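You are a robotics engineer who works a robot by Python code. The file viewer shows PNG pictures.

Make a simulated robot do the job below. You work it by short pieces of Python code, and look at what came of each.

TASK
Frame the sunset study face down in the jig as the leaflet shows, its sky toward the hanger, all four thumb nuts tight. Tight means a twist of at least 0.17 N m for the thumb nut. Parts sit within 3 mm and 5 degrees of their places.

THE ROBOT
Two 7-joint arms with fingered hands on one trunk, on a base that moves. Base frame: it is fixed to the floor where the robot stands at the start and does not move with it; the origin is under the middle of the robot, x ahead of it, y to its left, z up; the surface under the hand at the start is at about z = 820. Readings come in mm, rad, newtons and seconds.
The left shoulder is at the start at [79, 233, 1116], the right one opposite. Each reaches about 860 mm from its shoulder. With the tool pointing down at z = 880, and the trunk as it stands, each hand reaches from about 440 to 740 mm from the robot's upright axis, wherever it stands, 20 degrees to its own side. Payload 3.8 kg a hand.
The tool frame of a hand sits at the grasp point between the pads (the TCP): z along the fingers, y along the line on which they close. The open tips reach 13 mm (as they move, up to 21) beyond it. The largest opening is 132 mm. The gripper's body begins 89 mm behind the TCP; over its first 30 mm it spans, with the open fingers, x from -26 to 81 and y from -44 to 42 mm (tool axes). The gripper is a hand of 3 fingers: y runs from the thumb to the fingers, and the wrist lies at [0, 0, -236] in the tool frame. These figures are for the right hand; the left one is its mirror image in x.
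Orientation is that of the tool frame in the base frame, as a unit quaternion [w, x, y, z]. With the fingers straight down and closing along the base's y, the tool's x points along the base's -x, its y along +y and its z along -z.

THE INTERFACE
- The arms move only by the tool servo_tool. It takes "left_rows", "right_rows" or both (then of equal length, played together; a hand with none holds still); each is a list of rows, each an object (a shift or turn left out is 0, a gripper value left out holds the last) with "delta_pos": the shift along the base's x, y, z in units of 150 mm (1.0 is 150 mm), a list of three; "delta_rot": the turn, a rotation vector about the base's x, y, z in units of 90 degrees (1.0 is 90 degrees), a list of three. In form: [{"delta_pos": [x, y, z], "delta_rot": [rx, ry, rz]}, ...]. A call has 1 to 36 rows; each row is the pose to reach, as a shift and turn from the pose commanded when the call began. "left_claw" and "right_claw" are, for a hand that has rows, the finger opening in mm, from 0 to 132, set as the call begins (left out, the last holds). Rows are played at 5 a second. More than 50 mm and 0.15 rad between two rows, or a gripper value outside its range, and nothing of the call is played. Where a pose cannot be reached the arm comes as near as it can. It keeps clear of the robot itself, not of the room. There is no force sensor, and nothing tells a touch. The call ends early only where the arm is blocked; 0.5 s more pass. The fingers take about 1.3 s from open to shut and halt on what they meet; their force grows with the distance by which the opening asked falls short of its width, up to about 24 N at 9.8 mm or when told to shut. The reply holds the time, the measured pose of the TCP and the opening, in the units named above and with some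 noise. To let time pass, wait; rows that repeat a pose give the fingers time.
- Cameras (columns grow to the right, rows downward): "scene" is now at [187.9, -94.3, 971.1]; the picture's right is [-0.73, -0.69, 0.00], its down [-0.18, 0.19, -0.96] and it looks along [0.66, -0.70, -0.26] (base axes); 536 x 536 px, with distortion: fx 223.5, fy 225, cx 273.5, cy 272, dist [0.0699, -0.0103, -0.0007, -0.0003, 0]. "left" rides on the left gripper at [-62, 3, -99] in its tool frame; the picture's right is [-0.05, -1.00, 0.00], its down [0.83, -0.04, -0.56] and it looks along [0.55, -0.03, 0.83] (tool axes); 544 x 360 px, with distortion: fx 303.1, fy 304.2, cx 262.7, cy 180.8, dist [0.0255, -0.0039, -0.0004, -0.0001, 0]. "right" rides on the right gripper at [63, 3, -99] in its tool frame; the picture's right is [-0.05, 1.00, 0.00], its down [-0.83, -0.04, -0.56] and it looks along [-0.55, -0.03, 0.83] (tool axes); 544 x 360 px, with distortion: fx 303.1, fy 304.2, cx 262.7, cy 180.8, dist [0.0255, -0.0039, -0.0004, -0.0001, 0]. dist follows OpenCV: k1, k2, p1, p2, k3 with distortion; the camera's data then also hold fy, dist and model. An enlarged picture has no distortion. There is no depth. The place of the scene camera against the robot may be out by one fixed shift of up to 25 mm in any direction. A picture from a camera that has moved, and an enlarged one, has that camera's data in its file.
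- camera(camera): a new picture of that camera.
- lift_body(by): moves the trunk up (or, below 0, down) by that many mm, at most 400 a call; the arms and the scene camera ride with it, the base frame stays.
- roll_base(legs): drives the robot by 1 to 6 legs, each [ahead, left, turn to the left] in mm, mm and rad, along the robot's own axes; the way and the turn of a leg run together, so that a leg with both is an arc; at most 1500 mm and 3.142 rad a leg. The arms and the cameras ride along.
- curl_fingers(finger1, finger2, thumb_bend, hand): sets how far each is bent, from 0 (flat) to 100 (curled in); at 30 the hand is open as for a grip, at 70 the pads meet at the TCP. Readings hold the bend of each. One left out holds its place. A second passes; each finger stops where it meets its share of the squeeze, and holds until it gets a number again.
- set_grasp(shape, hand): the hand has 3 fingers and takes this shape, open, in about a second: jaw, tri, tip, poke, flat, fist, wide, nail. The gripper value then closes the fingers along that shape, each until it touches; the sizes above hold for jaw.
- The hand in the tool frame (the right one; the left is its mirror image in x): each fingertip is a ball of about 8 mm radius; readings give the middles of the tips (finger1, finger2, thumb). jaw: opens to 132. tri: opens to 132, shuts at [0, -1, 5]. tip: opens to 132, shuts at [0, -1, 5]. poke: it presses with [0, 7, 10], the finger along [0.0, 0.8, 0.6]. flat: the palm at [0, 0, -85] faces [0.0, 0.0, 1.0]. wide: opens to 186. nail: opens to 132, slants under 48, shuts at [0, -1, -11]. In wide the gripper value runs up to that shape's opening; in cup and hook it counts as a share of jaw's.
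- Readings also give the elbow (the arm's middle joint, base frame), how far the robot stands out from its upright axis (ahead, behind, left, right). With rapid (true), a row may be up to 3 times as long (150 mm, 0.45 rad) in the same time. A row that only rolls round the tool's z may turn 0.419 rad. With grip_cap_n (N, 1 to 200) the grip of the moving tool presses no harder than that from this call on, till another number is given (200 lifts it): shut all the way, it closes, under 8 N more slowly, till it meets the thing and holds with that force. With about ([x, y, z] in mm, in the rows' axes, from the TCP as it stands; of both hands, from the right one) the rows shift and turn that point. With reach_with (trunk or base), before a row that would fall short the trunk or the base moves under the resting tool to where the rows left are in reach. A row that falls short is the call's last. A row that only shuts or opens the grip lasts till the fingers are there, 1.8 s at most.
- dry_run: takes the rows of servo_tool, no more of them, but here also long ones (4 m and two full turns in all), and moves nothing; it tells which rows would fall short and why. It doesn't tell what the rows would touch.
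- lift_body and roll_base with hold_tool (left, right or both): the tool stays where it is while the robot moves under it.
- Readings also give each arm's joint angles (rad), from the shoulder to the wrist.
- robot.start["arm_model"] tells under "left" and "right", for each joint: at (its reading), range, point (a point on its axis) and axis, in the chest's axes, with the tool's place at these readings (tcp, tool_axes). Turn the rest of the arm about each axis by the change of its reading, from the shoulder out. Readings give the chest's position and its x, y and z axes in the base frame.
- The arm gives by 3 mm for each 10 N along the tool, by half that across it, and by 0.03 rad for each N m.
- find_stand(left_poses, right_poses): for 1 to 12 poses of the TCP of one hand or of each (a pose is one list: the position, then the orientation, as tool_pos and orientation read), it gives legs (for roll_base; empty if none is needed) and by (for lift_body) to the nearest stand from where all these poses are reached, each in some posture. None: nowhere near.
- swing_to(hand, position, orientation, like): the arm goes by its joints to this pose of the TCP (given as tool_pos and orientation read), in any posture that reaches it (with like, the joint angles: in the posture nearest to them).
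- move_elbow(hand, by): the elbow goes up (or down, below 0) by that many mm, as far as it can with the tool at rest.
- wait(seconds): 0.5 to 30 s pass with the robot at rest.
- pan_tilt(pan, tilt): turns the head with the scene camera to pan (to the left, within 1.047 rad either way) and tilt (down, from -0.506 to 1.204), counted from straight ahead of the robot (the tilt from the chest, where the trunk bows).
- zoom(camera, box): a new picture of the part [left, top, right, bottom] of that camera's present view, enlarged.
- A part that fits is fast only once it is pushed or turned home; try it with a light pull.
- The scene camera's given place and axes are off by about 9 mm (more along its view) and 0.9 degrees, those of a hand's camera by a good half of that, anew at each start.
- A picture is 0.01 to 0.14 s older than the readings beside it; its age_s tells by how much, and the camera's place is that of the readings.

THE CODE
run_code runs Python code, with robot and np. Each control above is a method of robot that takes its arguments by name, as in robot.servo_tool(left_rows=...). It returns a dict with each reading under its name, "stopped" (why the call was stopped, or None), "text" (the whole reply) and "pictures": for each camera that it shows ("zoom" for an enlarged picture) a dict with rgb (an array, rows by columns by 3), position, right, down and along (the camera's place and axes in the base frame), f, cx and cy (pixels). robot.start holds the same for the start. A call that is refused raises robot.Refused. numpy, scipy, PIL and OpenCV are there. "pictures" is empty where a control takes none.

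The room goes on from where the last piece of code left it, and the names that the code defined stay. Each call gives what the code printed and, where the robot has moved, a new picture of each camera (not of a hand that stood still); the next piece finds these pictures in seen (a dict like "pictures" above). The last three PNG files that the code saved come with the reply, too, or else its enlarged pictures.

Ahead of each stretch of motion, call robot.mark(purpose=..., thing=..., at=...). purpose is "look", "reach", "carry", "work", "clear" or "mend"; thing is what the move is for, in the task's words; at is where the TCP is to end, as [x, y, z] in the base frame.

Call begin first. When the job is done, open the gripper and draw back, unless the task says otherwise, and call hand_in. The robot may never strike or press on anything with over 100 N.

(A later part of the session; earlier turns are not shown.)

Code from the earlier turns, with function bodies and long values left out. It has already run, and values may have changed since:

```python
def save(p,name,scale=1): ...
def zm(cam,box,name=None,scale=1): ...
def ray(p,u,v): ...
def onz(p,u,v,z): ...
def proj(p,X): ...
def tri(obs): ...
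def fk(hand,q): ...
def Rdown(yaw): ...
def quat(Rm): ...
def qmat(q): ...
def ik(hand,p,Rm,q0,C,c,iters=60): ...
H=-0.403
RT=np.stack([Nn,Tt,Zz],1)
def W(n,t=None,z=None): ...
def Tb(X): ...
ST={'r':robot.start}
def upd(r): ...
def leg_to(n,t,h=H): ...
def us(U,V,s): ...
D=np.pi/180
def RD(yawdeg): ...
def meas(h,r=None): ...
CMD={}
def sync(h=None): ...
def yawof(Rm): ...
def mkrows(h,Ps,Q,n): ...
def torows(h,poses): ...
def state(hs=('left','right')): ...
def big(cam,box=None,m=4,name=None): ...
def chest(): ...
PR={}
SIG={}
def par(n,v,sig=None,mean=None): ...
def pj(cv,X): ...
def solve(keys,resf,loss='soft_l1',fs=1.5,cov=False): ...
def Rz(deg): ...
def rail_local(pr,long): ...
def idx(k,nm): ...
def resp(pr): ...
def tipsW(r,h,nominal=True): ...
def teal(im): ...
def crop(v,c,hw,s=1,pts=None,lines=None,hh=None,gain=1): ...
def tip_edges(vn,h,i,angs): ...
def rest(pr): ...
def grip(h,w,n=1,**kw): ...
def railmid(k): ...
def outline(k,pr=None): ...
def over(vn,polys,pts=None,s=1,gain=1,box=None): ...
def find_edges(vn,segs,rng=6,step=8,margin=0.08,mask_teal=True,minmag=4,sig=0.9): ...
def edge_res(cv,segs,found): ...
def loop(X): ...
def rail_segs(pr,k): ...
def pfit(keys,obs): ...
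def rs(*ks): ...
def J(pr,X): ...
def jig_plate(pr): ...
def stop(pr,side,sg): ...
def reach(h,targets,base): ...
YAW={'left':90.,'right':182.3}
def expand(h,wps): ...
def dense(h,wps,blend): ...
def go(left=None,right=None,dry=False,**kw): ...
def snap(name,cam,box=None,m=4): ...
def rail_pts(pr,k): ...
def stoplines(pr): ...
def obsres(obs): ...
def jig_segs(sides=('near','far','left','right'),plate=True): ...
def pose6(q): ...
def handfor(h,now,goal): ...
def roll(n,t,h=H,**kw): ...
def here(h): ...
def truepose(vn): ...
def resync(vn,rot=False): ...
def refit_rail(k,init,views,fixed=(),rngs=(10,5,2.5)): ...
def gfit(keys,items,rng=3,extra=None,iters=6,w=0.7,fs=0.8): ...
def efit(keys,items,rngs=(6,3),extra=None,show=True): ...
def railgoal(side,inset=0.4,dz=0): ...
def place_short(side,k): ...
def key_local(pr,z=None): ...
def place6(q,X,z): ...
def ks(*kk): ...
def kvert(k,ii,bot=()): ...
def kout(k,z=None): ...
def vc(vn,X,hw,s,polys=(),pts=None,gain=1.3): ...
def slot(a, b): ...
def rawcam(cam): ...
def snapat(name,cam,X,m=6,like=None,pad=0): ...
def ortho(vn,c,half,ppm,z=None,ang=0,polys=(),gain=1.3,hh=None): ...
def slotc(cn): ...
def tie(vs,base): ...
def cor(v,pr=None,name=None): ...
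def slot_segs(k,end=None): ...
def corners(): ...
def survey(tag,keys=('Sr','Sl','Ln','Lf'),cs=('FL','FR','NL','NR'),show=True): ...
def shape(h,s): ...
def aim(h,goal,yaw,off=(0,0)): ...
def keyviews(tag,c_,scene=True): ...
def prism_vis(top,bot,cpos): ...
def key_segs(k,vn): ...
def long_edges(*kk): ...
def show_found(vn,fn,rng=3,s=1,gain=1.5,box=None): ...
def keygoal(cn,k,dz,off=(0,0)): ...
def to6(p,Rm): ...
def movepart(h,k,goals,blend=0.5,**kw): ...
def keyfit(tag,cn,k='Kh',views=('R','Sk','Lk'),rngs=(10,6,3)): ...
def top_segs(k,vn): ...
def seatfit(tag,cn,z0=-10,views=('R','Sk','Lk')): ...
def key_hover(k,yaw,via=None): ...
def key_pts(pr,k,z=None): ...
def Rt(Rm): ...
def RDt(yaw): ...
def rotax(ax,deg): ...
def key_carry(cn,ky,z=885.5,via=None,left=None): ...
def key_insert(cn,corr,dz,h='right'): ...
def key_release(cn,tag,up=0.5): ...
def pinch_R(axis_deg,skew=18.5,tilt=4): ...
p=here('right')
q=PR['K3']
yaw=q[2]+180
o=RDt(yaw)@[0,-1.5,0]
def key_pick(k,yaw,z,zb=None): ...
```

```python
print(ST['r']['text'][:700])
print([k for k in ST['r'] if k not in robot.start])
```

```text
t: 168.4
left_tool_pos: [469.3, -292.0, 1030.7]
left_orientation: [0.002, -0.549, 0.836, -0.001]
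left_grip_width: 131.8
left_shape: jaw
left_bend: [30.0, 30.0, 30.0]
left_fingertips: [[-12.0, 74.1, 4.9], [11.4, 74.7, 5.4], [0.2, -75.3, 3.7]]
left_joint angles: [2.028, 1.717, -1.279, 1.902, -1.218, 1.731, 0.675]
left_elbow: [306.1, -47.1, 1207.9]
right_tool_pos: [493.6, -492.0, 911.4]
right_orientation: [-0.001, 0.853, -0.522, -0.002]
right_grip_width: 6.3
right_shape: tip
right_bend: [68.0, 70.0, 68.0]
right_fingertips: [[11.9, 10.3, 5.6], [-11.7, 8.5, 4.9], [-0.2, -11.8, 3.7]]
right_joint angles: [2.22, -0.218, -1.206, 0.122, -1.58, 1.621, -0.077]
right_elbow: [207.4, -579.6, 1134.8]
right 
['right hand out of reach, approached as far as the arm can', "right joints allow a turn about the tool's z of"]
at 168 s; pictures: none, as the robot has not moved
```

```python
print(ST['r']['text'][700:])
_go2=go
def go(*a,**kw):
    r=_go2(*a,**kw)
    if not kw.get('dry') and 'out of reach' in r['text']: print('!!!! OUT OF REACH', [l for l in r['text'].split('\n') if 'reach' in l])
    return r
pm,Rm=meas('right');inhand=(Rm.T@(W(pose6(PR['Kh'])[0])-W(truepose('R36')[0])),Rm.T@RT@pose6(PR['Kh'])[1]);print(inhand[0])
sync('right');YAW['right']=yawof(CMD['right'][1])
r=roll(104,-385)
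```

```text
hand out of reach, approached as far as the arm can: row 16 (row 16: the arm is stretched; short by 20.0 mm and 0.017 rad)
right joints allow a turn about the tool's z of: [2.967, -2.967]
trunk travel left (down, up): [-401.0, 81.0]
robot x, y, heading: [-76.7, -450.6, -0.401]
stands out: [610.0, 280.0, 595.0, 320.0]
chest position: [-45.2, -464.1, 1103.3]
chest axes: [[0.8427, -0.3605, -0.3998], [0.3934, 0.9194, 0.0002], [0.3675, -0.1575, 0.9166]]
head pan, tilt: [0.3, 0.4]
[-1.354 -1.965 15.295]
left pos [ 543.954  -25.951 1030.   ] yaw 89.58 z-axis [   0.4    0.2 -100. ] err [-5.458 -0.035  0.   ] [ 0.128 -0.222 -0.191] grip 131.8 jaw 
   tips [[-12.0, 74.1, 4.9], [11.4, 74.7, 5.4], [0.2, -75.3, 3.7]] q [2.028, 1.717, -1.278, 1.902, -1.218, 1.731, 0.675] elbow [ 299.  139. 1211.]
right pos [ 644.534 -200.162  912.6  ] yaw 140.16 z-axis [  -0.2    0.2 -100. ] err [-6.191  0.166  1.2  ] [-0.017 -0.113  0.229] grip 6.3 tip 
   tips [[11.9, 10.3, 5.6], [-11.7, 8.5, 4.9], [-0.2, -11.8, 3.7]] q [2.22, -0.218, -1.206, 0.122, -1.581, 1.621, -0.077] elbow [ 417. -394. 1133.]
t 170.0 base [ 109.138 -383.74 ] head -0.002 chest z 1102.6 stopped None
at 170 s; pictures: scene, right, left
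```

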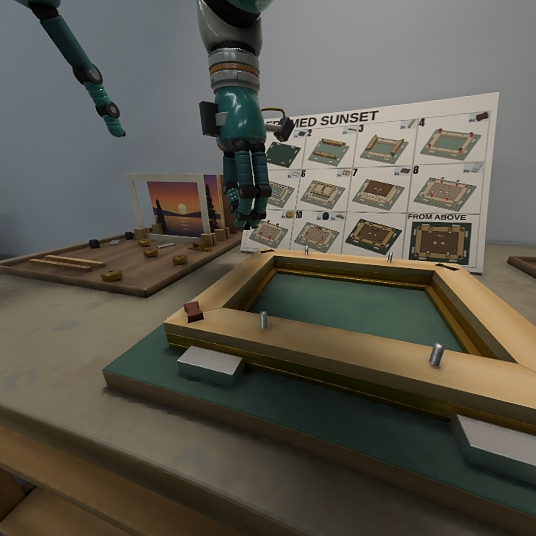

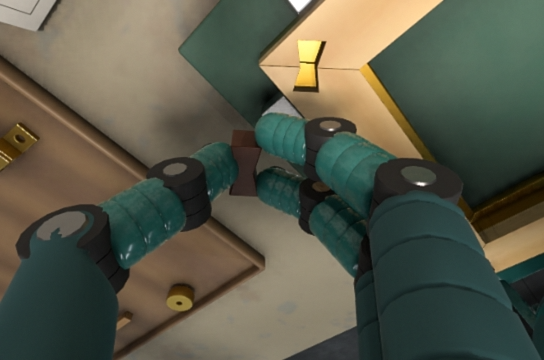

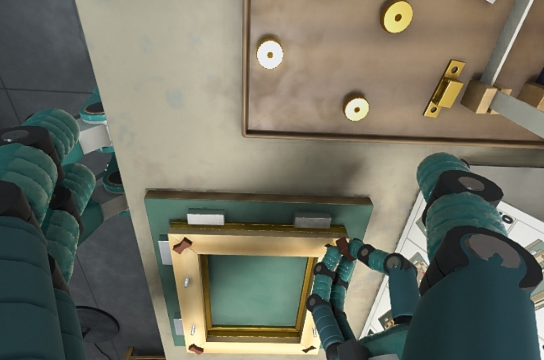

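```python
def roll(n,t,h=H,**kw):
    b0=ST['r']['robot x, y, heading'][2];y0={k:yawof(meas(k)[1]) for k in CMD};zb={k:CMD[k][0][2] for k in CMD}
    r=upd(robot.roll_base(legs=[leg_to(n,t,h)],**kw));b1=r['robot x, y, heading'][2]
    for k in CMD:
        if kw.get('hold_tool') in (k,'both'): continue
        p=meas(k)[0];p[2]=(p[2]+zb[k])/2
        CMD[k]=(p,Rz((b1-b0)/D)@CMD[k][1])
        if YAW[k] is not None: YAW[k]+=(b1-b0)/D
    state();return r
sync('right');CMD['left']=(meas('left')[0],CMD['left'][1])
def held(h,ih):
    p,Rm=CMD[h];return Tb(p+Rm@ih[0]),RT.T@Rm@ih[1]
PR['Kh']=to6(*held('right',inhand));PR['Kh'][4:]*=0.5
now=pose6(PR['Kh']);g1=keygoal('FL','Kh',22);g2=keygoal('FL','Kh',5)
wp=[(*handfor('right',now,g1),15),(*handfor('right',now,g2),8)]
go(right=wp,left=[([560,-75,1020],90,15)],blend=1.2);YAW['right']=yawof(CMD['right'][1])
PR['Kh']=to6(*g2)
PR['Kh'][[0,1,3]]+=Tb(meas('right')[0])-here('right');SIG['Kh']=(PR['Kh'].copy(),np.array([3,3,3,2,2,2]))
keyviews('37',slotc('FL')[0]);keyfit('37','FL',rngs=(16,10,6,3))
```

```text
left pos [ 560.891  -75.368 1021.4  ] yaw 89.58 z-axis [   0.4    0.2 -100. ] err [ 0.891 -0.368  1.4  ] [ 0.128 -0.222 -0.42 ] grip 131.8 jaw 
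   tips [[-12.0, 74.1, 4.9], [11.4, 74.7, 5.4], [0.2, -75.3, 3.7]] q [2.019, 1.585, -1.272, 1.906, -1.236, 1.702, 0.803] elbow [ 341.  119. 1211.]
right pos [ 645.982 -239.767  883.5  ] yaw 142.26 z-axis [   0.3   -0.4 -100. ] err [ 0.039 -0.385 -0.662] [ 0.208 -0.019 -0.307] grip 6.3 tip 
   tips [[12.0, 9.7, 5.6], [-11.7, 8.5, 4.9], [-0.2, -11.8, 3.7]] q [2.033, 0.093, -1.222, 0.754, -1.641, 1.607, 0.168] elbow [ 479. -486. 1110.]
t 171.7 base [ 109.152 -383.517] head -0.002 chest z 1105.1 stopped None
[('R37', 95, 0.52), ('R37', 123, 0.26)]
[('R37', 53, 0.76), ('Sk37', 51, 0.68), ('Lk37', 44, 1.01)]
Kh [ 646.573 -236.446  -43.563  867.586    0.133    0.011] +- [0.088 0.084 0.216 0.055 0.334 0.342]
offset in key axes [-0.153  0.804  3.737] yaw 1.5948940229942181
at 172 s; pictures: scene, right, left, a.png
```

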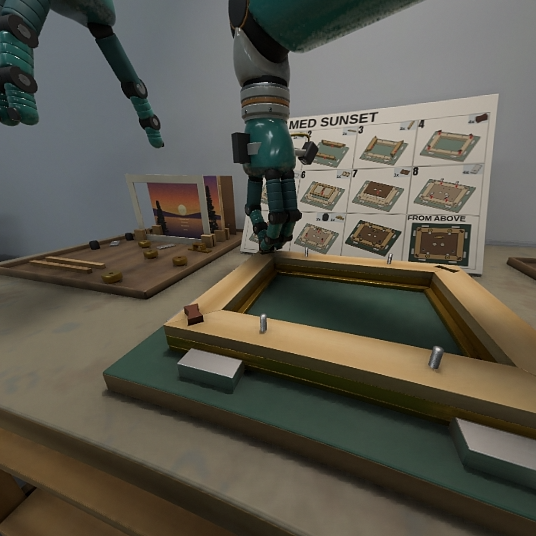

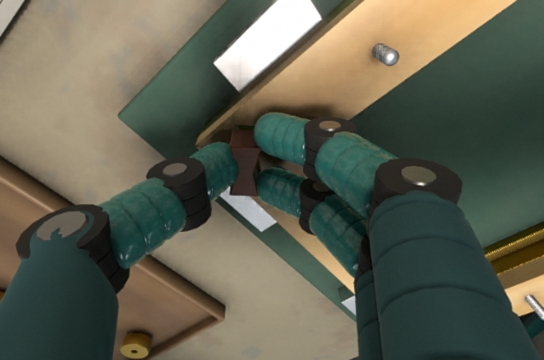

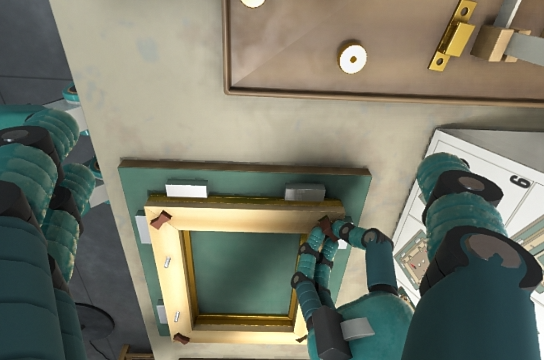

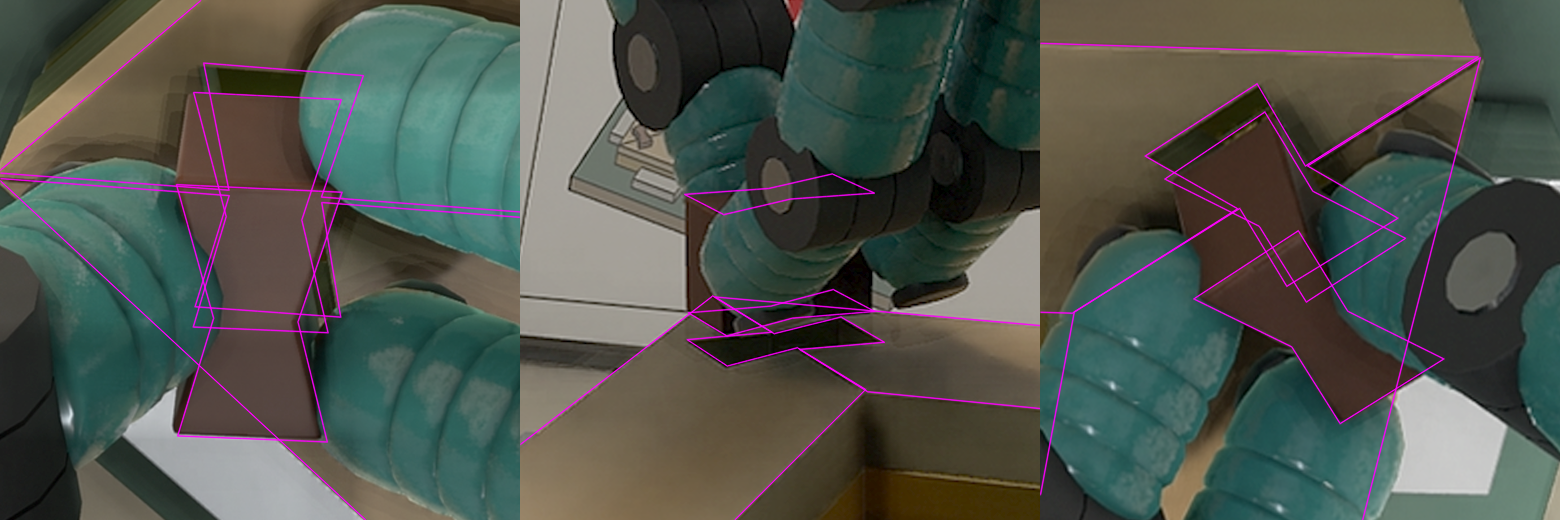

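```python
PR['Kh'][2]-=0.6;PR['Kh'][4:]=0;PR['Kh'][:2]-=Rz(-45)[:2,:2]@[0,0.1]
movepart('right','Kh',[(keygoal('FL','Kh',1.0),2.5),(keygoal('FL','Kh',-2.6),1.5)])
PR['Kh'][3]+=1;SIG['Kh']=(PR['Kh'].copy(),np.array([2,2,2,3,1.5,1.5]))
keyviews('38',slotc('FL')[0]);keyfit('38','FL',rngs=(12,6,3))
```

```text
right pos [ 645.34 -239.28  878.8 ] yaw 141.59 z-axis [   0.5   -0.9 -100. ] err [-0.162  0.697  0.975] [-0.034 -0.106  0.019] grip 6.3 tip 
   tips [[12.0, 9.7, 5.6], [-11.7, 8.5, 4.9], [-0.2, -11.8, 3.7]] q [2.026, 0.089, -1.229, 0.754, -1.646, 1.602, 0.183] elbow [ 479. -489. 1110.]
t 172.8 base [ 109.152 -383.517] head -0.002 chest z 1105.1 stopped None
[('R38', 97, 0.74), ('R38', 120, 0.5)]
[('R38', 70, 0.65), ('Sk38', 48, 1.02), ('Lk38', 52, 1.29)]
Kh [ 646.628 -236.803  -44.869  862.065   -0.252   -0.322] +- [0.065 0.062 0.172 0.062 0.232 0.249]
offset in key axes [ 0.139  0.592 -1.784] yaw 0.28807719442073676
at 173 s; pictures: scene, right, a.png
```

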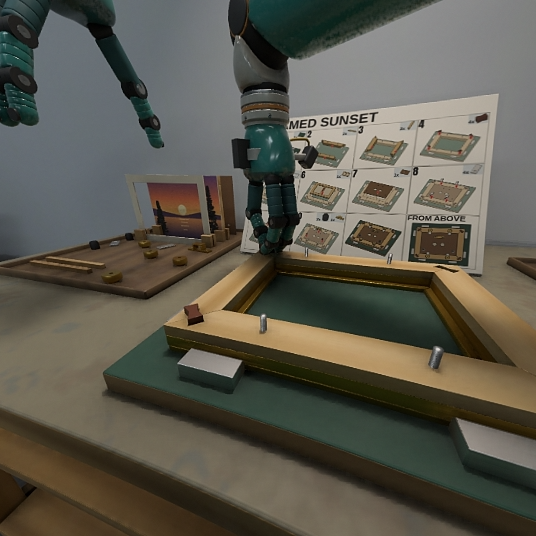

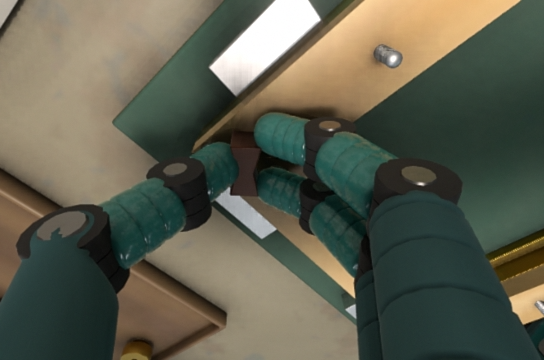

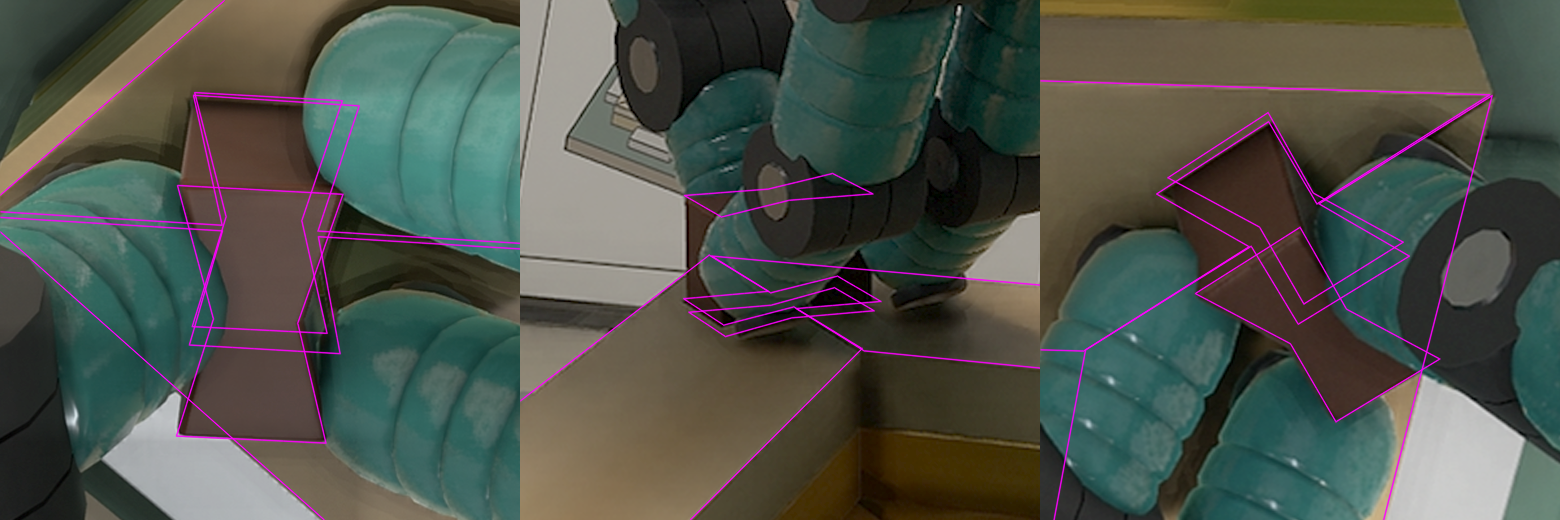

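```python
key_release('FL','39',up=0.8)
```

```text
right pos [ 646.231 -240.096  899.7  ] yaw 141.59 z-axis [   0.5   -0.9 -100. ] err [ 0.73  -0.119 -0.125] [-0.034 -0.106  0.019] grip 22.8 tip 
   tips [[11.7, 18.9, 4.5], [-12.1, 19.0, 5.4], [-0.2, -20.0, 4.1]] q [2.058, 0.101, -1.213, 0.759, -1.63, 1.632, 0.185] elbow [ 479. -486. 1118.]
t 175.3 base [ 109.152 -383.517] head -0.002 chest z 1105.1 stopped None
[('R39', 56, 0.74), ('Sk39', 54, 0.68), ('Lk39', 43, 0.97)]
KeyFL [ 646.221 -237.12   134.388  853.888   -1.446    0.587] +- [0.152 0.147 0.265 0.052 0.521 0.547]
depth 9.960435988929135
at 175 s; pictures: scene, right, a.png
```

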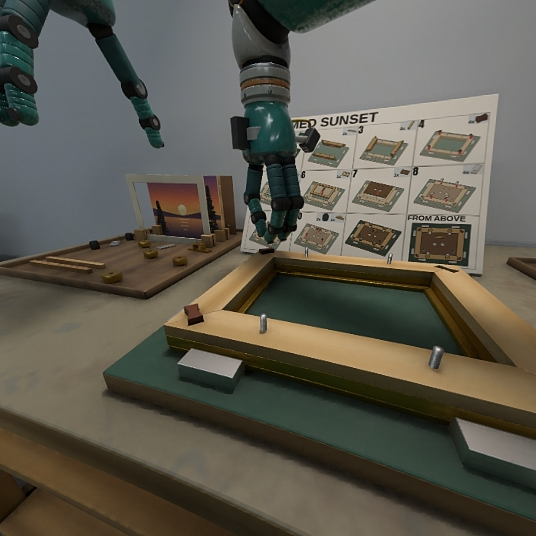

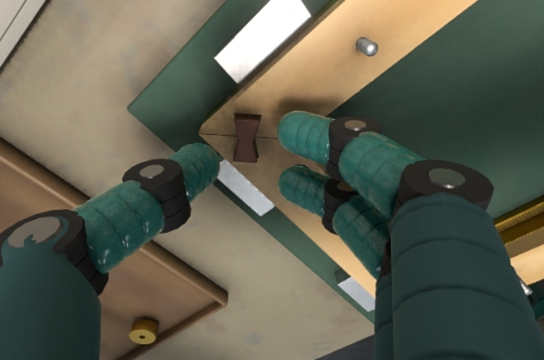

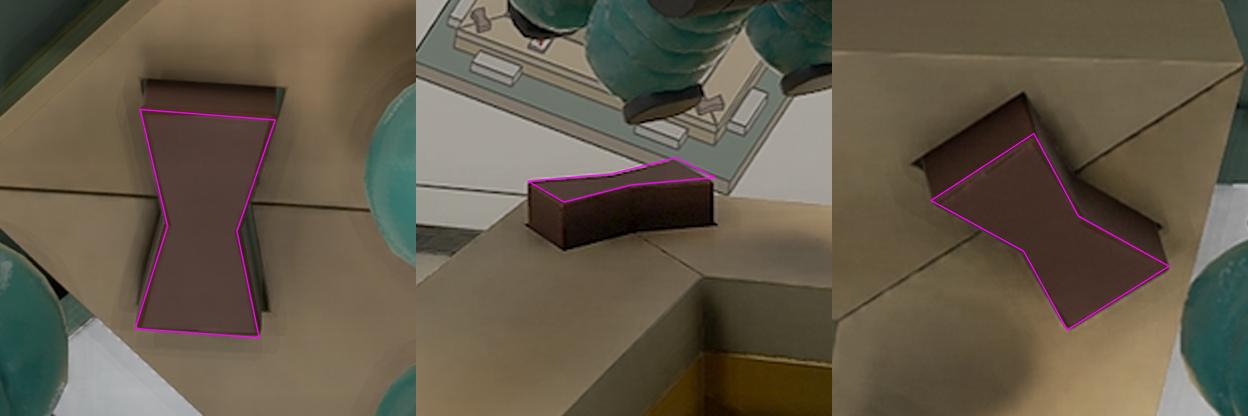

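```python
c_=[*PR['K4'][:2],835]
save(np.hstack([ortho(v,c_,35,7,polys=[kout('K4',10.1),np.array([[788,-940,835],[788,-860,835]])],gain=1.6) for v in ('R1','R2')]),'a.png')
snapat('Sx','scene',[600,-700,840],2);print(PR['K4'])
```

```text
[ 787.993 -898.298  -80.279]
at 175 s; pictures: a.png
```

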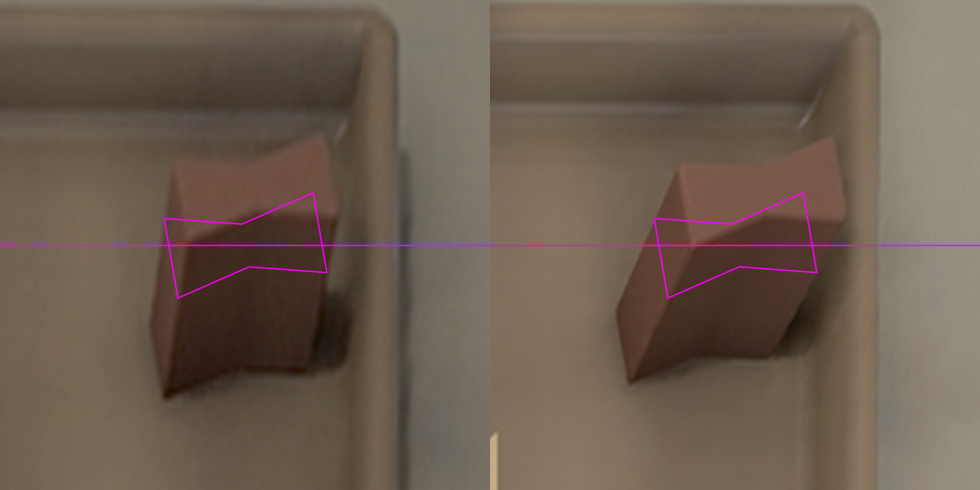

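```python
q=PR['K4'];yaw=q[2]+360;o=RDt(yaw)@[-2.5,-1.5,0]
robot.mark(purpose='reach',thing='fourth corner key',at=list(W(q[0],q[1],842)))
p=here('right')
go(right=[(p+[0,-10,25],None,20),([640,-420,930],190)],blend=1.5,quiet=True)
r=roll(104,-590)
wp=[([q[0]-o[0],q[1]-o[1],900],yaw),([q[0]-o[0],q[1]-o[1],865],yaw,14)]
lw=[([560,-190,1020],90)]
r=go(right=wp,left=lw,dry=True)
```

```text
left pos [ 555.135 -279.368 1019.7  ] yaw 89.68 z-axis [   0.4    0.2 -100. ] err [ 0.    0.   -0.15] [ 0.128 -0.222 -0.553] grip 131.8 jaw 
   tips [[-12.0, 74.1, 4.9], [11.4, 74.7, 5.4], [0.2, -75.3, 3.7]] q [2.019, 1.585, -1.272, 1.906, -1.236, 1.702, 0.803] elbow [ 332.  -86. 1206.]
right pos [ 635.194 -625.499  929.   ] yaw -169.77 z-axis [   0.4    0.1 -100. ] err [ 0.   0.  -0.5] [ 0.066 -0.219  0.004] grip 22.8 tip 
   tips [[11.7, 18.9, 4.5], [-12.1, 19.0, 5.4], [-0.2, -20.0, 4.1]] q [1.906, 0.7, -1.15, 1.473, -1.56, 1.703, -0.559] elbow [ 495. -888. 1127.]
t 180.3 base [  97.771 -590.133] head 0.002 chest z 1106.7 stopped None
16 rows; right hand would fall short: row 13, 14, 15, 16 (row 13: joint 7 at its end (1 is at the shoulder); short by 11.0 mm and 0.052 rad; another posture of the arm reaches the last pose; with reach_with the robot looks for a place from which the rows are in reach)
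left fingertips at the last pose, as now bent (base frame): [[378.0, -354.0, 1016.0], [368.0, -376.0, 1016.0], [509.0, -425.0, 1017.0]]
right fingertips at the last pose, as now bent (base frame): [[395.0, -1127.0, 860.0], [390.0, -1150.0, 860.0], [355.0, -1130.0, 861.0]]
at 180 s; pictures: scene, right, left
```

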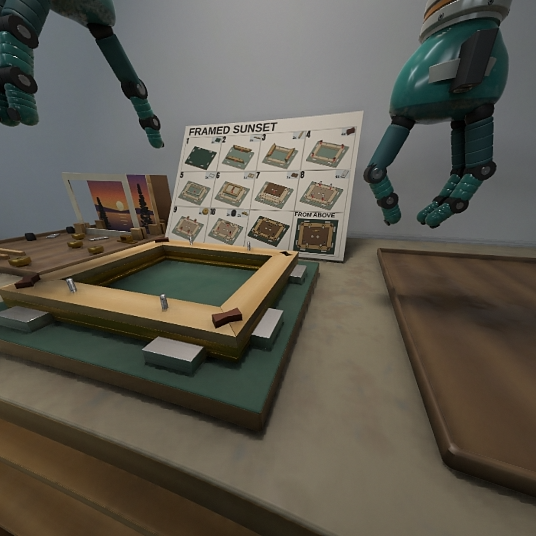

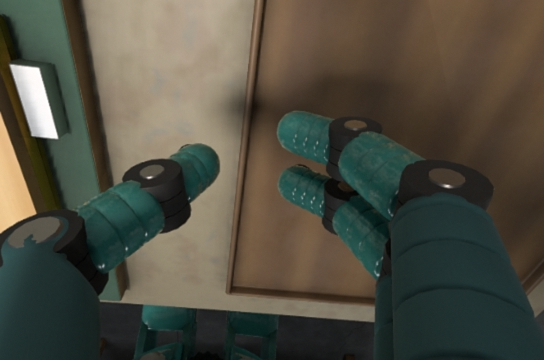

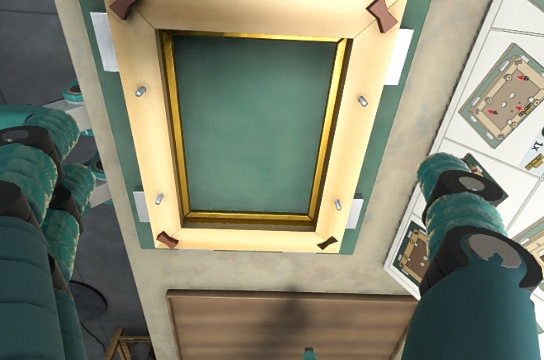

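```python
for yw in (276,272,268,255):
    o=RDt(yw)@[-2.5,-1.5,0]
    wp=[([q[0]-o[0],q[1]-o[1],900],yw),([q[0]-o[0],q[1]-o[1],842],yw,14)]
    print(yw);r=go(right=wp,dry=True)
C,c=chest()
for yw in (280,272):
  for q0 in ([1.7,0.9,-1.15,0.8,-1.6,1.6,-2.8],[1.3,0.9,-0.3,0.8,-2.2,1.6,-2.6],[2.0,0.9,-1.8,0.8,-1.0,1.6,-2.8]):
    print(yw,ik('right',W(788,-896,842),RD(yw),q0,C,c))
```

```text
276
17 rows; right hand would fall short: row 13, 14, 15, 16, 17 (row 13: joint 7 at its end (1 is at the shoulder); short by 11.0 mm and 0.035 rad; another posture of the arm reaches the last pose; with reach_with the robot looks for a place from which the rows are in reach)
right fingertips at the last pose, as now bent (base frame): [[396.0, -1129.0, 837.0], [389.0, -1152.0, 837.0], [355.0, -1129.0, 838.0]]
272
17 rows; every row is in reach
right fingertips at the last pose, as now bent (base frame): [[397.0, -1130.0, 837.0], [388.0, -1153.0, 837.0], [356.0, -1127.0, 838.0]]
268
16 rows; every row is in reach
right fingertips at the last pose, as now bent (base frame): [[397.0, -1132.0, 837.0], [387.0, -1154.0, 837.0], [356.0, -1126.0, 838.0]]
255
15 rows; every row is in reach
right fingertips at the last pose, as now bent (base frame): [[397.0, -1138.0, 837.0], [382.0, -1157.0, 837.0], [359.0, -1123.0, 838.0]]
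280 (array([ 1.815,  0.897, -1.429,  0.759, -1.446,  1.428, -2.982]), False)
280 (array([ 1.682,  0.853, -1.029,  0.775, -1.77 ,  1.563, -2.982]), False)
280 (array([ 1.847,  0.9  , -1.526,  0.78 , -1.371,  1.397, -2.982]), False)
272 (array([ 1.791,  0.779, -1.272,  0.586, -1.566,  1.507, -2.982]), False)
272 (array([ 1.791,  0.779, -1.272,  0.586, -1.566,  1.507, -2.982]), False)
272 (array([ 1.791,  0.779, -1.272,  0.586, -1.566,  1.507, -2.982]), False)
at 180 s; pictures: scene
```

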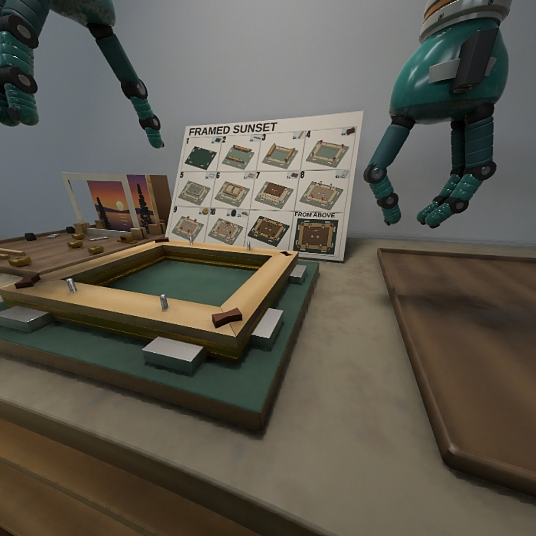

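```python
r=roll(102,-742)
o=RDt(yaw)@[-2.5,-1.5,0]
wp=[([q[0]-o[0],q[1]-o[1],900],yaw),([q[0]-o[0],q[1]-o[1],865],yaw,14)]
r=go(right=wp+[([q[0]-o[0],q[1]-o[1],842],yaw,14)],dry=True)
assert 'every row' in r['text']
go(right=wp,blend=2,rc=17)
snap('Rk','right',[120,40,400,330],3);par('K4b',PR['K4'],[5,5,10]);efit(['K4b'],[('Rk',key_segs('K4b','Rk'))],rngs=(20,10,3))
save(ortho('Rk',[*PR['K4b'][:2],835],35,9,polys=[kout('K4b',10.1)],gain=1.6),'a.png')
```

```text
left pos [ 559.389 -432.138 1020.6  ] yaw 89.83 z-axis [   0.4    0.2 -100. ] err [0.    0.    0.375] [ 0.128 -0.222 -0.223] grip 131.8 jaw 
   tips [[-12.0, 74.1, 4.9], [11.4, 74.7, 5.4], [0.2, -75.3, 3.7]] q [2.019, 1.587, -1.272, 1.906, -1.236, 1.702, 0.803] elbow [ 337. -237. 1209.]
right pos [ 640.289 -778.455  929.7  ] yaw -169.77 z-axis [   0.4    0.1 -100. ] err [0.  0.  0.1] [ 0.065 -0.22   0.175] grip 22.8 tip 
   tips [[11.7, 18.9, 4.5], [-12.1, 19.0, 5.4], [-0.2, -20.0, 4.1]] q [1.906, 0.7, -1.15, 1.473, -1.56, 1.703, -0.559] elbow [  503. -1042.  1126.]
t 182.6 base [ 104.91  -744.825] head -0.001 chest z 1103.8 stopped None
18 rows; every row is in reach
right fingertips at the last pose, as now bent (base frame): [[396.0, -1125.0, 837.0], [390.0, -1148.0, 837.0], [355.0, -1128.0, 838.0]]
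right pos [ 789.337 -895.258  865.5  ] yaw -80.14 z-axis [  -0.2    0.5 -100. ] err [0.288 0.322 0.5  ] [0.311 0.092 0.134] grip 16.2 tip 
   tips [[11.6, 16.3, 5.2], [-12.0, 17.2, 5.4], [0.2, -17.3, 3.7]] q [1.885, 0.546, -1.22, 0.579, -1.632, 1.573, -2.878] elbow [ 508. -997. 1106.]
t 186.3 base [ 104.857 -744.957] head -0.001 chest z 1103.8 stopped None
[('Rk', 87, 0.7)]
K4b [ 789.163 -899.615  -80.626] +- [0.042 0.051 0.266]
at 186 s; pictures: scene, right, left, a.png
```

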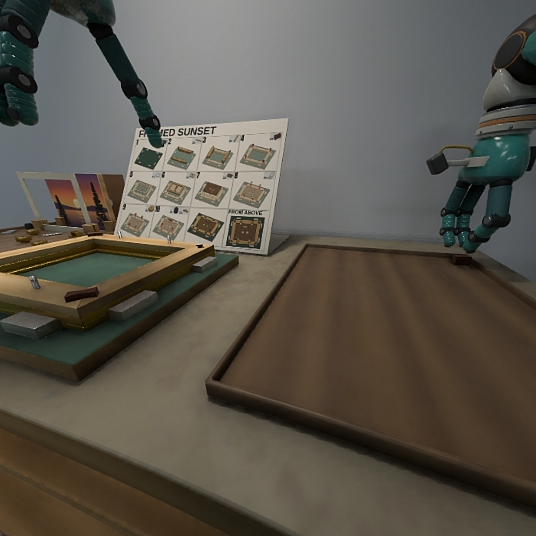

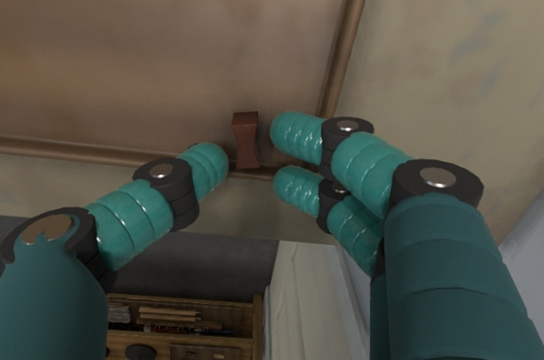

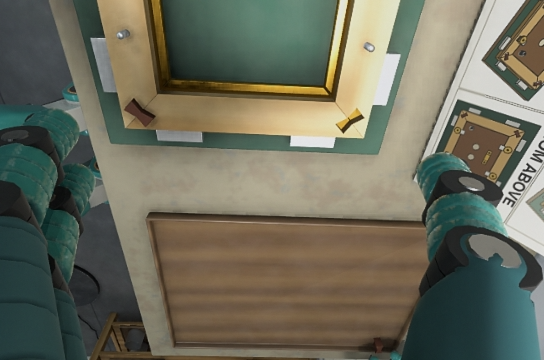

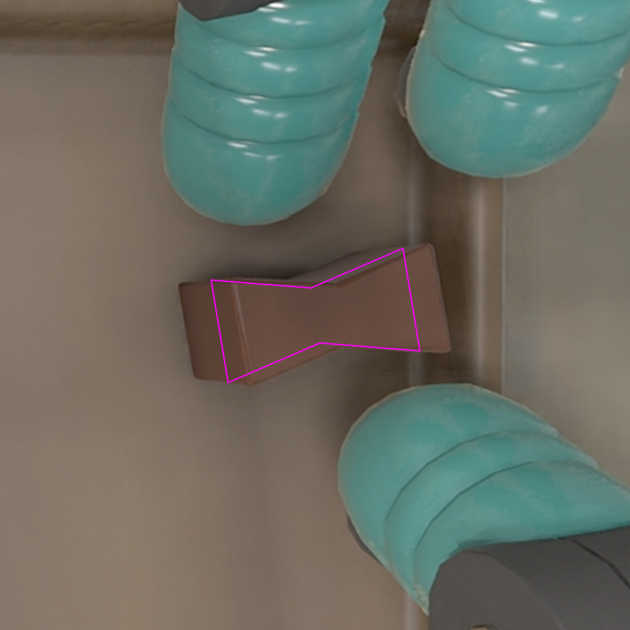

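```python
q=PR['K4b'];yaw=q[2]+360;Rg=RDt(yaw);Rg=rotax(Rg[:,0],4.5*np.sign(np.cross(Rg[:,0],Rg[:,1])[2]))@Rg
bias=Tb(meas('right')[0])-here('right');bias[2]=-0.3
tcp=np.array([q[0],q[1],837.5])-Rg@[-2.3,1.0,4.5]-bias
go(right=[(tcp+[0,0,13],RT@Rg,6),(tcp,RT@Rg,4)],blend=0.7);YAW['right']=yaw
r=grip('right',0,n=2,grip_cap_n=10)
snap('Rg','right',[150,70,350,230],3);save(over('Rg',[],gain=1.3),'a.png')
```

```text
right pos [ 785.876 -899.125  842.5  ] yaw -80.57 z-axis [  7.4   1.9 -99.7] err [-1.293 -1.238  0.292] [0.331 0.194 0.083] grip 16.2 tip 
   tips [[11.6, 16.3, 5.2], [-12.0, 17.2, 5.4], [0.2, -17.3, 3.7]] q [1.808, 0.658, -1.222, 0.84, -1.667, 1.47, -2.738] elbow [  501. -1038.  1089.]
t 187.8 base [ 104.857 -744.957] head -0.001 chest z 1103.8 stopped None
right pos [ 785.837 -899.033  842.8  ] yaw -80.57 z-axis [  7.4   1.9 -99.7] err [-1.332 -1.146  0.592] [0.331 0.194 0.083] grip 6.2 tip 
   tips [[12.0, 11.3, 5.3], [-12.0, 8.9, 4.9], [0.2, -11.1, 4.1]] q [1.808, 0.658, -1.222, 0.84, -1.667, 1.47, -2.738] elbow [  501. -1038.  1089.]
t 189.3 base [ 104.857 -744.957] head -0.001 chest z 1103.8 stopped None
at 189 s; pictures: scene, right, a.png
```

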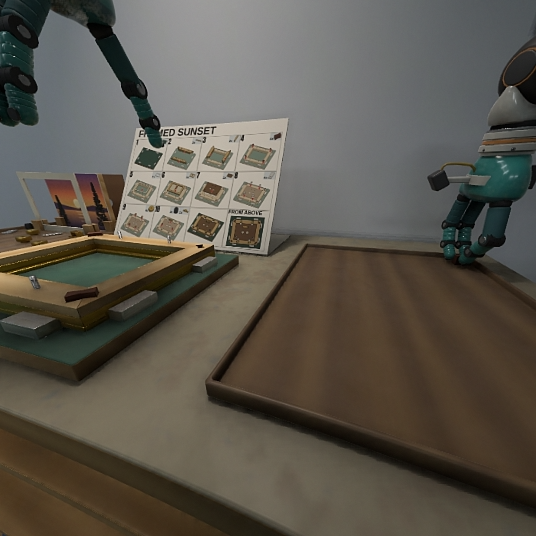

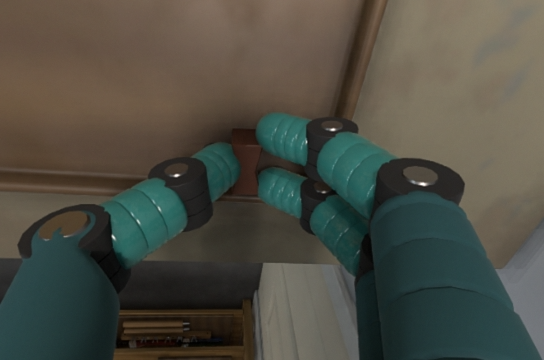

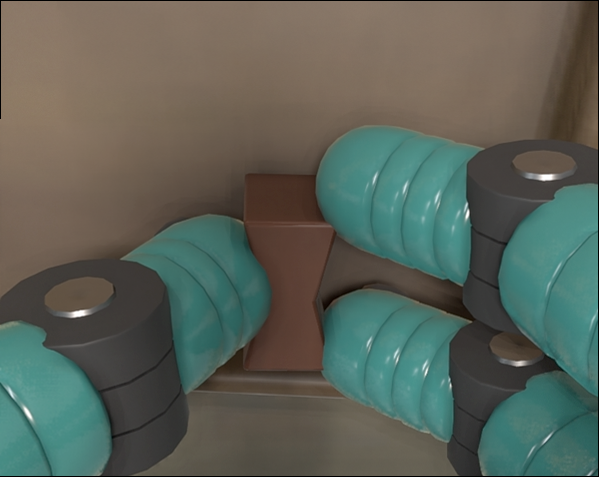

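```python
par('K4c',PR['K4b'],[5,5,10])
pfit(['K4c'],[('Rg',lambda pr:key_pts(pr,'K4c')[[0,2,3,5]],[(322,370),(335,222),(245,221),(243,370)])])
efit(['K4c'],[('Rg',key_segs('K4c','Rg'))],rngs=(5,3))
pm,Rm=meas('right');q=PR['K4c'];inhand=(Rm.T@(W(q[0],q[1],824.9)-pm),Rm.T@RT@Rz(q[2]+180));print(inhand[0])
c_,a=slotc('FR');robot.mark(purpose='carry',thing='fourth corner key to the far right slot',at=list(W(c_[0],c_[1],878)))
p=here('right');now=held('right',inhand)
pg,Rg=handfor('right',now,(np.array([644,-770,905.]),Rz(45)))
go(right=[(p+[-1,1,30],None,12),(pg,Rg)],blend=2);YAW['right']=yawof(CMD['right'][1])%360
r=roll(104,-445)
PR['Kh']=to6(*held('right',inhand));print(PR['Kh'])
now=pose6(PR['Kh']);g1=keygoal('FR','Kh',22);g2=keygoal('FR','Kh',4.5)
go(right=[(*handfor('right',now,g1),15),(*handfor('right',now,g2),8)],blend=1.2);YAW['right']=yawof(CMD['right'][1])%360
PR['Kh']=to6(*g2);PR['Kh'][[0,1,3]]+=Tb(meas('right')[0])-here('right');SIG['Kh']=(PR['Kh'].copy(),np.array([3,3,3,2,2,2]))
keyviews('40',c_);keyfit('40','FR',rngs=(16,10,6,3))
```

```text
[('K4c', array([ 786.868, -899.393,  -87.462]))] res [ 4.1 -0.7  2.5  2.1 -3.   0.3 -3.4 -1.7]
[('Rg', 56, 0.6)]
K4c [ 787.097 -899.637  -86.799] +- [0.043 0.055 0.27 ]
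[-0.914 -0.221 17.93 ]
right pos [ 640.769 -767.597  922.5  ] yaw -128.77 z-axis [  5.9  -3.8 -99.8] err [-2.842  1.062 -0.4  ] [0.267 0.244 0.007] grip 5.9 tip 
   tips [[12.0, 11.3, 5.3], [-11.5, 10.1, 5.0], [-0.2, -11.9, 4.5]] q [1.918, 0.668, -1.183, 1.494, -1.62, 1.693, -1.229] elbow [  503. -1031.  1129.]
t 192.0 base [ 104.857 -744.957] head -0.001 chest z 1103.8 stopped None
left pos [ 557.619 -125.573 1019.6  ] yaw 89.68 z-axis [   0.4    0.2 -100. ] err [ 0.     0.    -0.312] [ 0.129 -0.221 -0.725] grip 131.8 jaw 
   tips [[-12.0, 74.1, 4.9], [11.4, 74.7, 5.4], [0.2, -75.3, 3.7]] q [2.019, 1.587, -1.272, 1.906, -1.236, 1.702, 0.803] elbow [ 334.   68. 1209.]
right pos [ 641.24  -463.229  922.3  ] yaw -128.77 z-axis [  6.2  -3.8 -99.7] err [ 0.   0.  -0.3] [ 0.245  0.084 -0.334] grip 5.9 tip 
   tips [[12.0, 11.3, 5.3], [-11.5, 10.1, 5.0], [-0.2, -11.9, 4.5]] q [1.918, 0.67, -1.183, 1.496, -1.621, 1.693, -1.23] elbow [ 503. -726. 1127.]
t 195.6 base [ 105.359 -437.858] head 0.005 chest z 1104.7 stopped None
[ 641.637 -464.568   45.344  904.7      0.      -0.   ]
right pos [ 643.247 -470.743  885.9  ] yaw -130.67 z-axis [  6.1  -3.9 -99.7] err [-1.094 -0.166 -0.532] [ 0.305  0.039 -0.299] grip 6.4 tip 
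   tips [[12.0, 11.3, 5.3], [-11.5, 10.1, 5.0], [-0.2, -11.9, 4.5]] q [1.861, 0.674, -1.213, 1.504, -1.667, 1.642, -1.208] elbow [ 499. -731. 1109.]
t 196.8 base [ 105.32  -437.766] head 0.005 chest z 1104.7 stopped None
[('R40', 118, 0.23), ('R40', 121, 0.3)]
[('R40', 67, 0.71), ('Sk40', 42, 1.4), ('Lk40', 51, 1.62)]
Kh [ 642.53  -471.953   43.905  868.15    -1.115   -1.072] +- [0.072 0.072 0.174 0.065 0.272 0.279]
offset in key axes [-1.588  1.47   4.118] yaw 0.4859716878340379
at 197 s; pictures: scene, right, left, a.png
```

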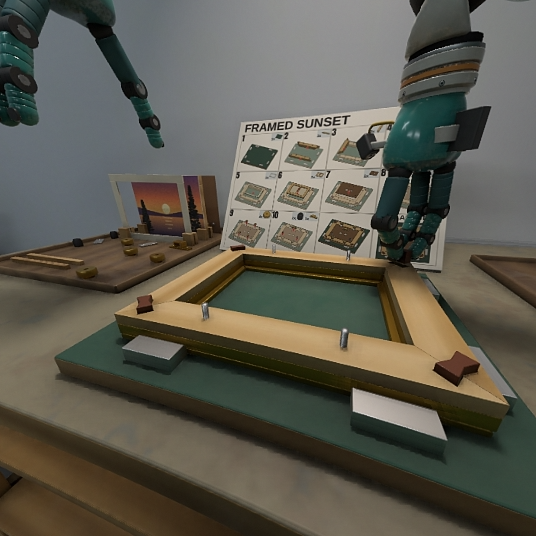

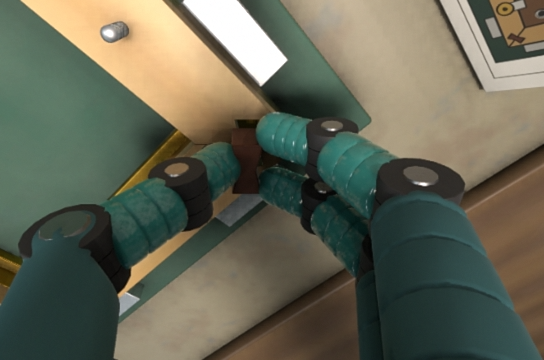

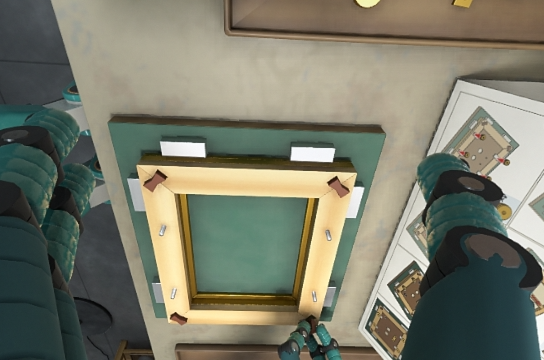

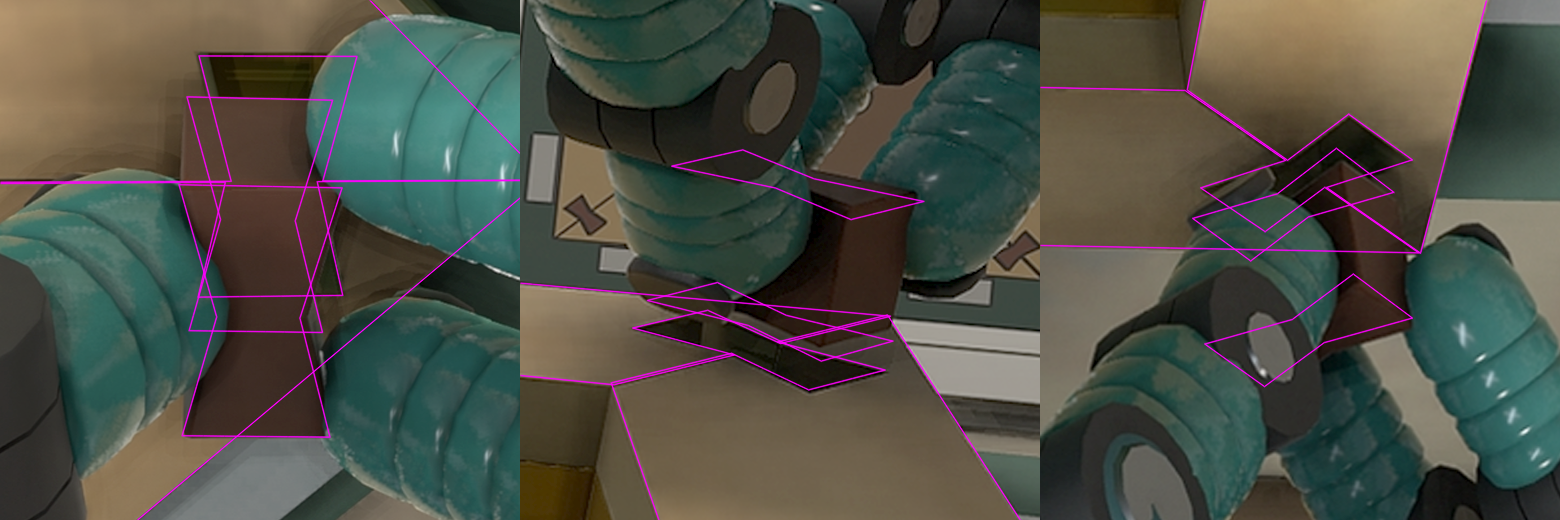

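```python
cp=cor('R40')['position'];k0=pose6(PR['Kh'])[0];d=(cp-k0)/(cp-k0)[2]*1.9
PR['Kh'][[0,1,3]]+=d;PR['Kh'][4:]=0;SIG['Kh']=(PR['Kh'].copy(),np.array([3,3,3,2,2,2]))
keyfit('40','FR',rngs=(6,4,3))
```

```text
[('R40', 118, 0.24), ('R40', 123, 0.43)]
[('R40', 69, 0.87), ('Sk40', 46, 0.46), ('Lk40', 63, 0.94)]
Kh [ 642.989 -471.392   44.451  869.343    0.577   -0.317] +- [0.06  0.071 0.202 0.048 0.279 0.248]
offset in key axes [-0.869  1.563  5.311] yaw 1.032043692557174
at 197 s; pictures: a.png
```

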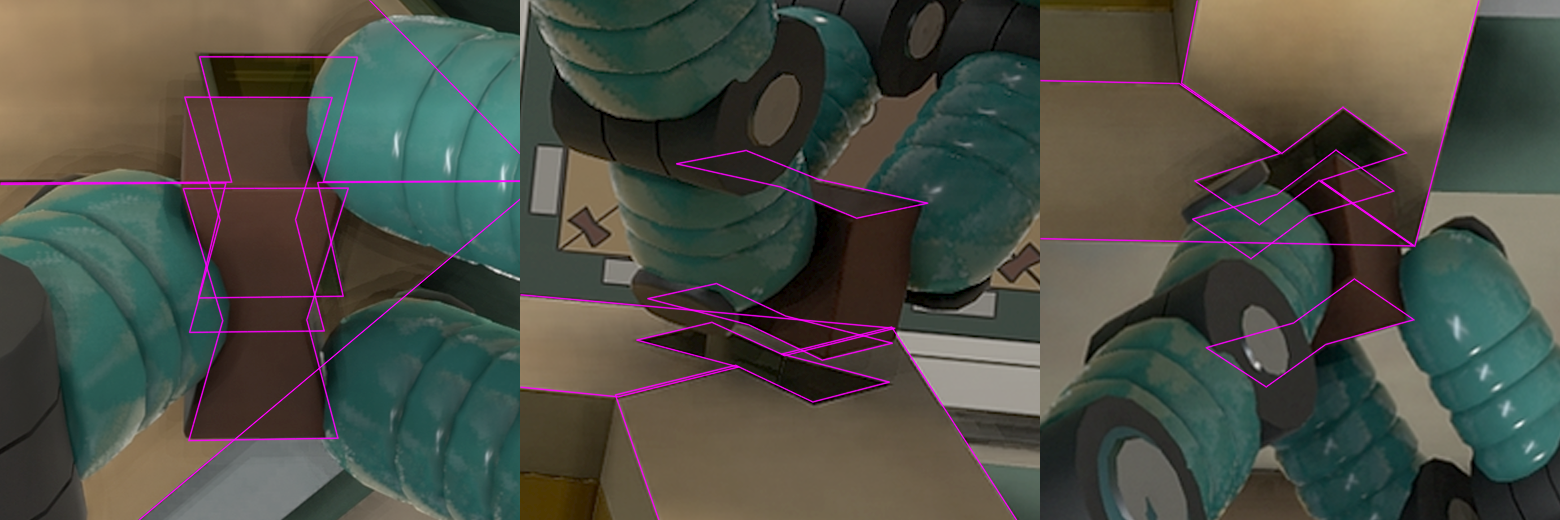

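```python
PR['Kh'][2]-=0.5;PR['Kh'][4:]=0;PR['Kh'][:2]+=Rz(45)[:2,:2]@[-0.1,0.1]
movepart('right','Kh',[(keygoal('FR','Kh',1.4),3)])
SIG['Kh']=(PR['Kh'].copy(),np.array([2,2,2,2,1,1]))
keyviews('41',slotc('FR')[0]);keyfit('41','FR',rngs=(8,5,3))
```

```text
right pos [ 645.321 -471.272  881.   ] yaw -131.02 z-axis [  6.1  -4.2 -99.7] err [-0.874 -0.143 -1.521] [ 0.157  0.056 -0.133] grip 6.4 tip 
   tips [[12.0, 11.3, 5.3], [-11.5, 10.1, 5.0], [-0.2, -11.9, 4.5]] q [1.854, 0.668, -1.216, 1.496, -1.674, 1.634, -1.204] elbow [ 500. -731. 1104.]
t 197.5 base [ 105.32  -437.766] head 0.005 chest z 1104.7 stopped None
[('R41', 116, 0.24), ('R41', 127, 0.48)]
[('R41', 66, 0.52), ('Sk41', 33, 0.92), ('Lk41', 55, 0.61)]
Kh [ 644.68  -471.07    44.042  864.243    1.384   -0.318] +- [0.063 0.08  0.175 0.06  0.281 0.229]
offset in key axes [0.581 0.634 0.211] yaw 0.622054473703038
at 198 s; pictures: scene, right, a.png
```

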